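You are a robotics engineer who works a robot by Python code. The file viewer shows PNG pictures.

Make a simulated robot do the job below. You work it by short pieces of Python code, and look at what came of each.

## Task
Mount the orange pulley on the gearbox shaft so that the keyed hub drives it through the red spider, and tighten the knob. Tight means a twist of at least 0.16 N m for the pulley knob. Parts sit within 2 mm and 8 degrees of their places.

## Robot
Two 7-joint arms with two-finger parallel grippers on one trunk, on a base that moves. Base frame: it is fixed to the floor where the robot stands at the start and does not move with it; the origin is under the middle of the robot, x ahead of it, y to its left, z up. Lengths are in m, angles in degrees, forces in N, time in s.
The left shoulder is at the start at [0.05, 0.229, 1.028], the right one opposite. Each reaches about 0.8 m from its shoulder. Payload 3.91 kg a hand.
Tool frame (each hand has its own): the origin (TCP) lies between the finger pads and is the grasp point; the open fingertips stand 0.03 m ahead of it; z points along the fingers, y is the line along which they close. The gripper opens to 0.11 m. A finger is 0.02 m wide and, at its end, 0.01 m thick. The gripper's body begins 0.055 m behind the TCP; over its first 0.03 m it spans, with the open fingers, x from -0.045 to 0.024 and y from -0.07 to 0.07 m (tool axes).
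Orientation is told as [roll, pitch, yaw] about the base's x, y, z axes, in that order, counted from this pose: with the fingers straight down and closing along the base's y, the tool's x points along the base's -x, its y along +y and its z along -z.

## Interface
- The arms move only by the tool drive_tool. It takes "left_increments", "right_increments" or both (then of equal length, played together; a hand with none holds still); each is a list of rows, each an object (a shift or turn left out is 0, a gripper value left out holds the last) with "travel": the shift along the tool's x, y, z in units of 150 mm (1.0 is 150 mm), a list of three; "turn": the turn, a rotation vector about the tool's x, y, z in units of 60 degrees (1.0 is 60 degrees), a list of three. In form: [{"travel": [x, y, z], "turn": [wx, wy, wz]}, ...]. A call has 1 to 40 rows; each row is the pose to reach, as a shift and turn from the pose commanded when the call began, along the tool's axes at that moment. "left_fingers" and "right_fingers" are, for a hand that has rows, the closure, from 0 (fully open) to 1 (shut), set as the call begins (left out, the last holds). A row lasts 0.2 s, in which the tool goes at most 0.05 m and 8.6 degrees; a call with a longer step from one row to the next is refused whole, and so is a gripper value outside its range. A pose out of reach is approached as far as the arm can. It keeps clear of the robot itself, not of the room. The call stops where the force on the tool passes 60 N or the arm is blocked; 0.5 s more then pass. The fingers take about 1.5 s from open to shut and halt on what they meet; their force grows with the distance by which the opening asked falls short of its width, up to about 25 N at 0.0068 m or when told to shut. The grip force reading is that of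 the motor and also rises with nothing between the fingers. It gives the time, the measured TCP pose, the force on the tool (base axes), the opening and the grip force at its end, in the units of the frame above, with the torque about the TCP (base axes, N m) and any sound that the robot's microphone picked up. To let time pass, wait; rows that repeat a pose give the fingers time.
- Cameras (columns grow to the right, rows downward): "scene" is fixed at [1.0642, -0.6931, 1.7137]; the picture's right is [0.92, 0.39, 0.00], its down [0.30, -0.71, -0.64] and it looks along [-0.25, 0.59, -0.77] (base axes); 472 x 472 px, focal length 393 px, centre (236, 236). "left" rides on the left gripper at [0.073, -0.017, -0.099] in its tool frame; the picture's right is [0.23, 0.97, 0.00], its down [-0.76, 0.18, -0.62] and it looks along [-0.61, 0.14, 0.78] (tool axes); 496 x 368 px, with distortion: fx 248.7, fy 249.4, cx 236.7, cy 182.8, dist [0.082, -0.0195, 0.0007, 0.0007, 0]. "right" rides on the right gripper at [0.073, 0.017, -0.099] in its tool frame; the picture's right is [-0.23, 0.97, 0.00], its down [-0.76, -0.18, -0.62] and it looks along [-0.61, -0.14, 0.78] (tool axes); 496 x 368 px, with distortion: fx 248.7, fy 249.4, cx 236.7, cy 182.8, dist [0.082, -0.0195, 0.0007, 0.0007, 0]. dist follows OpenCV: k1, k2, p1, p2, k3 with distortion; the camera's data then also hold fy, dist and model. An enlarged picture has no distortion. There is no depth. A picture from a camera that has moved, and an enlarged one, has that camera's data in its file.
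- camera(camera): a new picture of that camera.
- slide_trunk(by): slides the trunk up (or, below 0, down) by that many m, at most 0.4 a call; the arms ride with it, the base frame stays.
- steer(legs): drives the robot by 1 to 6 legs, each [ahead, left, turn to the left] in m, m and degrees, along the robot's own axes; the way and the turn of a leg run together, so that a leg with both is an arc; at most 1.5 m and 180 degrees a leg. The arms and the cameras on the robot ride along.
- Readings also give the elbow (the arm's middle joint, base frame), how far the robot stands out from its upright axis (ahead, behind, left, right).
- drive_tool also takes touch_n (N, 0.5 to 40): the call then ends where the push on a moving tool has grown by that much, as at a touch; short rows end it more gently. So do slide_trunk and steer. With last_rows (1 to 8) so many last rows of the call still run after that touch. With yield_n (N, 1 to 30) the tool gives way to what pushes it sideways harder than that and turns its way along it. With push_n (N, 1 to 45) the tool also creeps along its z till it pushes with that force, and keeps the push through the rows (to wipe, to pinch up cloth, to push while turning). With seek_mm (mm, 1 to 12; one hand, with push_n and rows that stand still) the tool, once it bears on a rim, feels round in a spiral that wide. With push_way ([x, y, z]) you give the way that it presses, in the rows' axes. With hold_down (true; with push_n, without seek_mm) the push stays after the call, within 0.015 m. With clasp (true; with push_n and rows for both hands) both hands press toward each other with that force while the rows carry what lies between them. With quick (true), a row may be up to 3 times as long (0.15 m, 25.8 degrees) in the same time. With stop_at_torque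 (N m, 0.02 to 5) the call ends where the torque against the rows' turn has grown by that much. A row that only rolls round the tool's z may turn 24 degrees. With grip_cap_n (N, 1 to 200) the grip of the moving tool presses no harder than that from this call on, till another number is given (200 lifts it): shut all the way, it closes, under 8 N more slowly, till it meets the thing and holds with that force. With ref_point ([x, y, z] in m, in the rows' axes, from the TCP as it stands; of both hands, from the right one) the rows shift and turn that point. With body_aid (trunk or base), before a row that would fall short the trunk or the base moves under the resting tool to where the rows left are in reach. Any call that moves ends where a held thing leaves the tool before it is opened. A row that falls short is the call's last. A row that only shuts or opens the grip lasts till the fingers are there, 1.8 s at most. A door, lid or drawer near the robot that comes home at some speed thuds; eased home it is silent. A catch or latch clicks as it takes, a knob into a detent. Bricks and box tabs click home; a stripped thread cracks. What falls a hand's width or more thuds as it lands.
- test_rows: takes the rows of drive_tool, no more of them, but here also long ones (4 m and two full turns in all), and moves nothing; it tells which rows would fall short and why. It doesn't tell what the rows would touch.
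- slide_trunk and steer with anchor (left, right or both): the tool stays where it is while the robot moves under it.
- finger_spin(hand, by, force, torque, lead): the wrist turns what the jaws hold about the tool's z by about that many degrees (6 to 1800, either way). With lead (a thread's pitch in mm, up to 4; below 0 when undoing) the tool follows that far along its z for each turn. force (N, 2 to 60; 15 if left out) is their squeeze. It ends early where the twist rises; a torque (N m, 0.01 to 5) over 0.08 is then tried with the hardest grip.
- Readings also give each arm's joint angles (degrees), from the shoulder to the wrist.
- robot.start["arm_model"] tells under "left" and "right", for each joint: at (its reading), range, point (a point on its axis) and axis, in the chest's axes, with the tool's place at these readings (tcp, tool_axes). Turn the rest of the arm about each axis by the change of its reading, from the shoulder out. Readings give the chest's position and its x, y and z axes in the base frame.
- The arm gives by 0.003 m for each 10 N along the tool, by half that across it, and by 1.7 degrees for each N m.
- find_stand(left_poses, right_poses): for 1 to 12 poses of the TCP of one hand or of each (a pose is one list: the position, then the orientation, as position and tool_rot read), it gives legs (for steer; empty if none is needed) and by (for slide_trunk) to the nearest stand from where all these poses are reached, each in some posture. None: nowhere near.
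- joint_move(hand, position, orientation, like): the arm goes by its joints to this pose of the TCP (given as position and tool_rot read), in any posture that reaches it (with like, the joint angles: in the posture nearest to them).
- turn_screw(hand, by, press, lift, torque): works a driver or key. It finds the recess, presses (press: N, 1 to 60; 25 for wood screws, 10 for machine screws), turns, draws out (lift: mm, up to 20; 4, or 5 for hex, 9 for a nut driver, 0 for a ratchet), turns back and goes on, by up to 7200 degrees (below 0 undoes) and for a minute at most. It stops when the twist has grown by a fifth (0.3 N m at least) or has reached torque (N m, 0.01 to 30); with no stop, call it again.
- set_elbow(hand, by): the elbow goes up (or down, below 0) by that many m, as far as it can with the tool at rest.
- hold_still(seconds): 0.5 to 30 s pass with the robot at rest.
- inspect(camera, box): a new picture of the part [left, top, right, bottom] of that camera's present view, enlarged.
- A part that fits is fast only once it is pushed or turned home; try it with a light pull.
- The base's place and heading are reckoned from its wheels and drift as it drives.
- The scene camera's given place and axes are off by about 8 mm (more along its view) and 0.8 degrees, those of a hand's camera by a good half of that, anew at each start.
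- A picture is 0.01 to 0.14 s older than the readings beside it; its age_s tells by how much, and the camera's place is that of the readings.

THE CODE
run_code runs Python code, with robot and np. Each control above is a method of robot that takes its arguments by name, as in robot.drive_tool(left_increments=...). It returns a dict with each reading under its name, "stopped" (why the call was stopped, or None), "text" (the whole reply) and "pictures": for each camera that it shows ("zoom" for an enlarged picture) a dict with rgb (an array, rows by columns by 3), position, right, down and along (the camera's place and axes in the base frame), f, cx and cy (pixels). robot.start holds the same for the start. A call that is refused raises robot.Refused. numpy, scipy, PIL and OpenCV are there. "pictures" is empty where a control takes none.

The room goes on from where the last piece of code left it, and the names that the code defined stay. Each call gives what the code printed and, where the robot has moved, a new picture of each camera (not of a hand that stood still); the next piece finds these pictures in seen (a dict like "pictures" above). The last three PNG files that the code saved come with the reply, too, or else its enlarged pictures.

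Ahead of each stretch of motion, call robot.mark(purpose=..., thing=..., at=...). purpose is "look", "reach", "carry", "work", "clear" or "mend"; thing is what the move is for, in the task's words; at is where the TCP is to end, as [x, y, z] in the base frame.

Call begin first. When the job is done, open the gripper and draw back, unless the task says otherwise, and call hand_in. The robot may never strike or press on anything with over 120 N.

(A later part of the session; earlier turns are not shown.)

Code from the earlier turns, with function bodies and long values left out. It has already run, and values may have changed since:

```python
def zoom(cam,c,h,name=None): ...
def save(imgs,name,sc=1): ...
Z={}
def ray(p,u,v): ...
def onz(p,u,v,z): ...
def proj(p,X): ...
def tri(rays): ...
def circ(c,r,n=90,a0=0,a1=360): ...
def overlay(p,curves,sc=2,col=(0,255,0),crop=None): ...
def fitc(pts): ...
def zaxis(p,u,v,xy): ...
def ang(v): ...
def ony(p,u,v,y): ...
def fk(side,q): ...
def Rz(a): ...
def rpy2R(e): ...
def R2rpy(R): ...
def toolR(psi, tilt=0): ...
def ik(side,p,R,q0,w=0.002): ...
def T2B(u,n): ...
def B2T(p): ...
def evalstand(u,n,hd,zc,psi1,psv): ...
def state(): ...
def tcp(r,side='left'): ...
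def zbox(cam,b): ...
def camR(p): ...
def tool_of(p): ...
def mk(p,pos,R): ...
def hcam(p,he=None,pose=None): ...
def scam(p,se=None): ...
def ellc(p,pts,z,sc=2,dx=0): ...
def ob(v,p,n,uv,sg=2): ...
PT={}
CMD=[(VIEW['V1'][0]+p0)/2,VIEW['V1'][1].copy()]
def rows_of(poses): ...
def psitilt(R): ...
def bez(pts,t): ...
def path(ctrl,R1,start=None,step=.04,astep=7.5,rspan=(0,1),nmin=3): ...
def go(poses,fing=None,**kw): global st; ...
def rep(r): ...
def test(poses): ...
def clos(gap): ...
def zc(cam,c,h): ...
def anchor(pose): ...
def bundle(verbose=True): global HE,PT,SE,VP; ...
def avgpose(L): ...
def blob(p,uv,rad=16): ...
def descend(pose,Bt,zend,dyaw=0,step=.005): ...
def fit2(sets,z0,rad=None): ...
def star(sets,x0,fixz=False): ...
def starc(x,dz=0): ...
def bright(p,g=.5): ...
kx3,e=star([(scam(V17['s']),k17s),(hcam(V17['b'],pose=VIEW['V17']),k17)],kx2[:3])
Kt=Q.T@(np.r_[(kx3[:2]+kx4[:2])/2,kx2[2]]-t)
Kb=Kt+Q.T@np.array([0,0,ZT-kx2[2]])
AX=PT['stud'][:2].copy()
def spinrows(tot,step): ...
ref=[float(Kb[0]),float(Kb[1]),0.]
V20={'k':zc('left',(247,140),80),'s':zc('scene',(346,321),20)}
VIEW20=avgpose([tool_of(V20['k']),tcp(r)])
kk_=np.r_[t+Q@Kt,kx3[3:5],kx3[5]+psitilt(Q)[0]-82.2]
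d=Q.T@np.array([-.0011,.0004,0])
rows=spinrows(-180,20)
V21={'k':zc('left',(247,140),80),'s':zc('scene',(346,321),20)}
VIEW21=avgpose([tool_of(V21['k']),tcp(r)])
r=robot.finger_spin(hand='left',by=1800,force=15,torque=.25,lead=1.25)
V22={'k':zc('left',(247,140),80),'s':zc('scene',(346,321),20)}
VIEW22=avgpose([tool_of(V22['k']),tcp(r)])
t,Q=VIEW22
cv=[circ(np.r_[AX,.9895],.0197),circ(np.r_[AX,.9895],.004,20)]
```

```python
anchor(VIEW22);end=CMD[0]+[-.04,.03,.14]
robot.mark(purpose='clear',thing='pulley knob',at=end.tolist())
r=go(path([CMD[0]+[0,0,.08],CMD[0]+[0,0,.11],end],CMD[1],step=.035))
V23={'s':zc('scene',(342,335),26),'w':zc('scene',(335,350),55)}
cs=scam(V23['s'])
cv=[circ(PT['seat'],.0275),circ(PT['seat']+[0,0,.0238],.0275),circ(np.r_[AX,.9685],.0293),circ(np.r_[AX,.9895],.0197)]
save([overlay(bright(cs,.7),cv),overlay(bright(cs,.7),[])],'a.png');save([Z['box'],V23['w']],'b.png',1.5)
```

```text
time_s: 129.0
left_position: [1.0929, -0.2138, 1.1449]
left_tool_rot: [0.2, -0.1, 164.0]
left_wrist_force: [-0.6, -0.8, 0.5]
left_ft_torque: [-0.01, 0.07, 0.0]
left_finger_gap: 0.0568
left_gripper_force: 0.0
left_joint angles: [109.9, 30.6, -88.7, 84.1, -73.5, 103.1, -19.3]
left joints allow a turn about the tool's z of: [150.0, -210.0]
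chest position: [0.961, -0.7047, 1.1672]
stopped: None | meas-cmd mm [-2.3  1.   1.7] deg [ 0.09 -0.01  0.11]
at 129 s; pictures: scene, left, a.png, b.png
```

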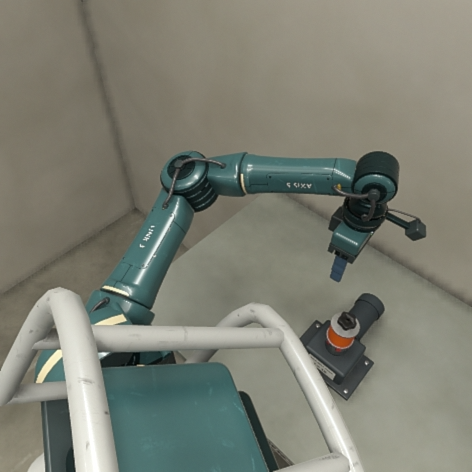

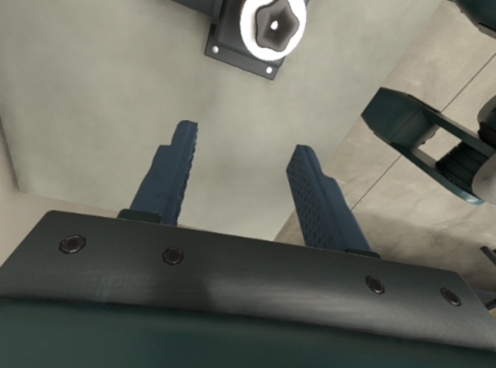

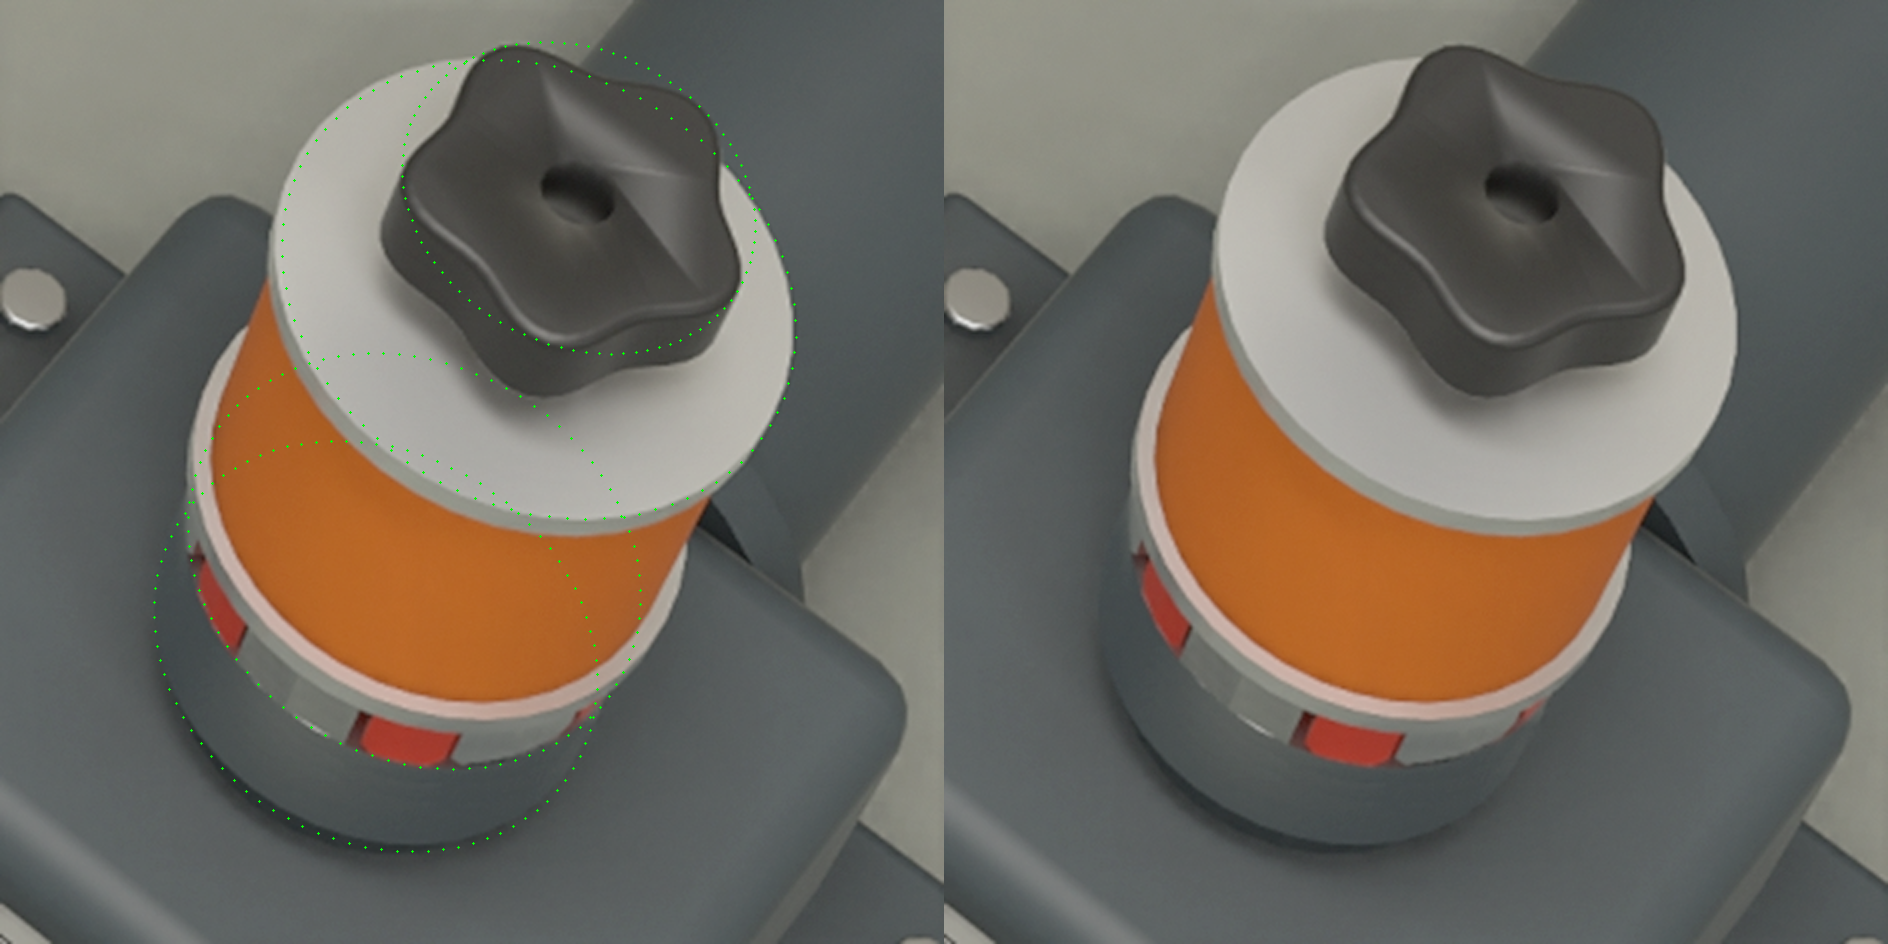

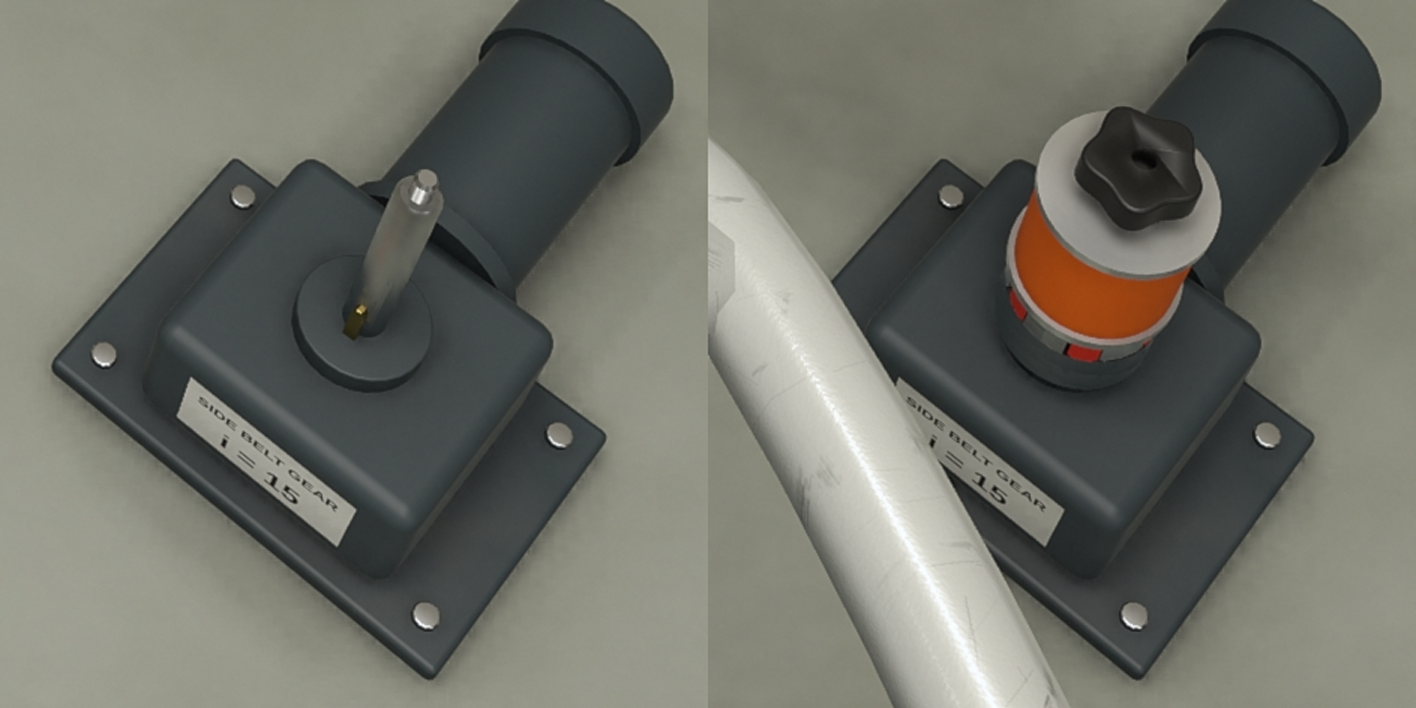

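Request:
hand_in()

```text
Handed in.
```

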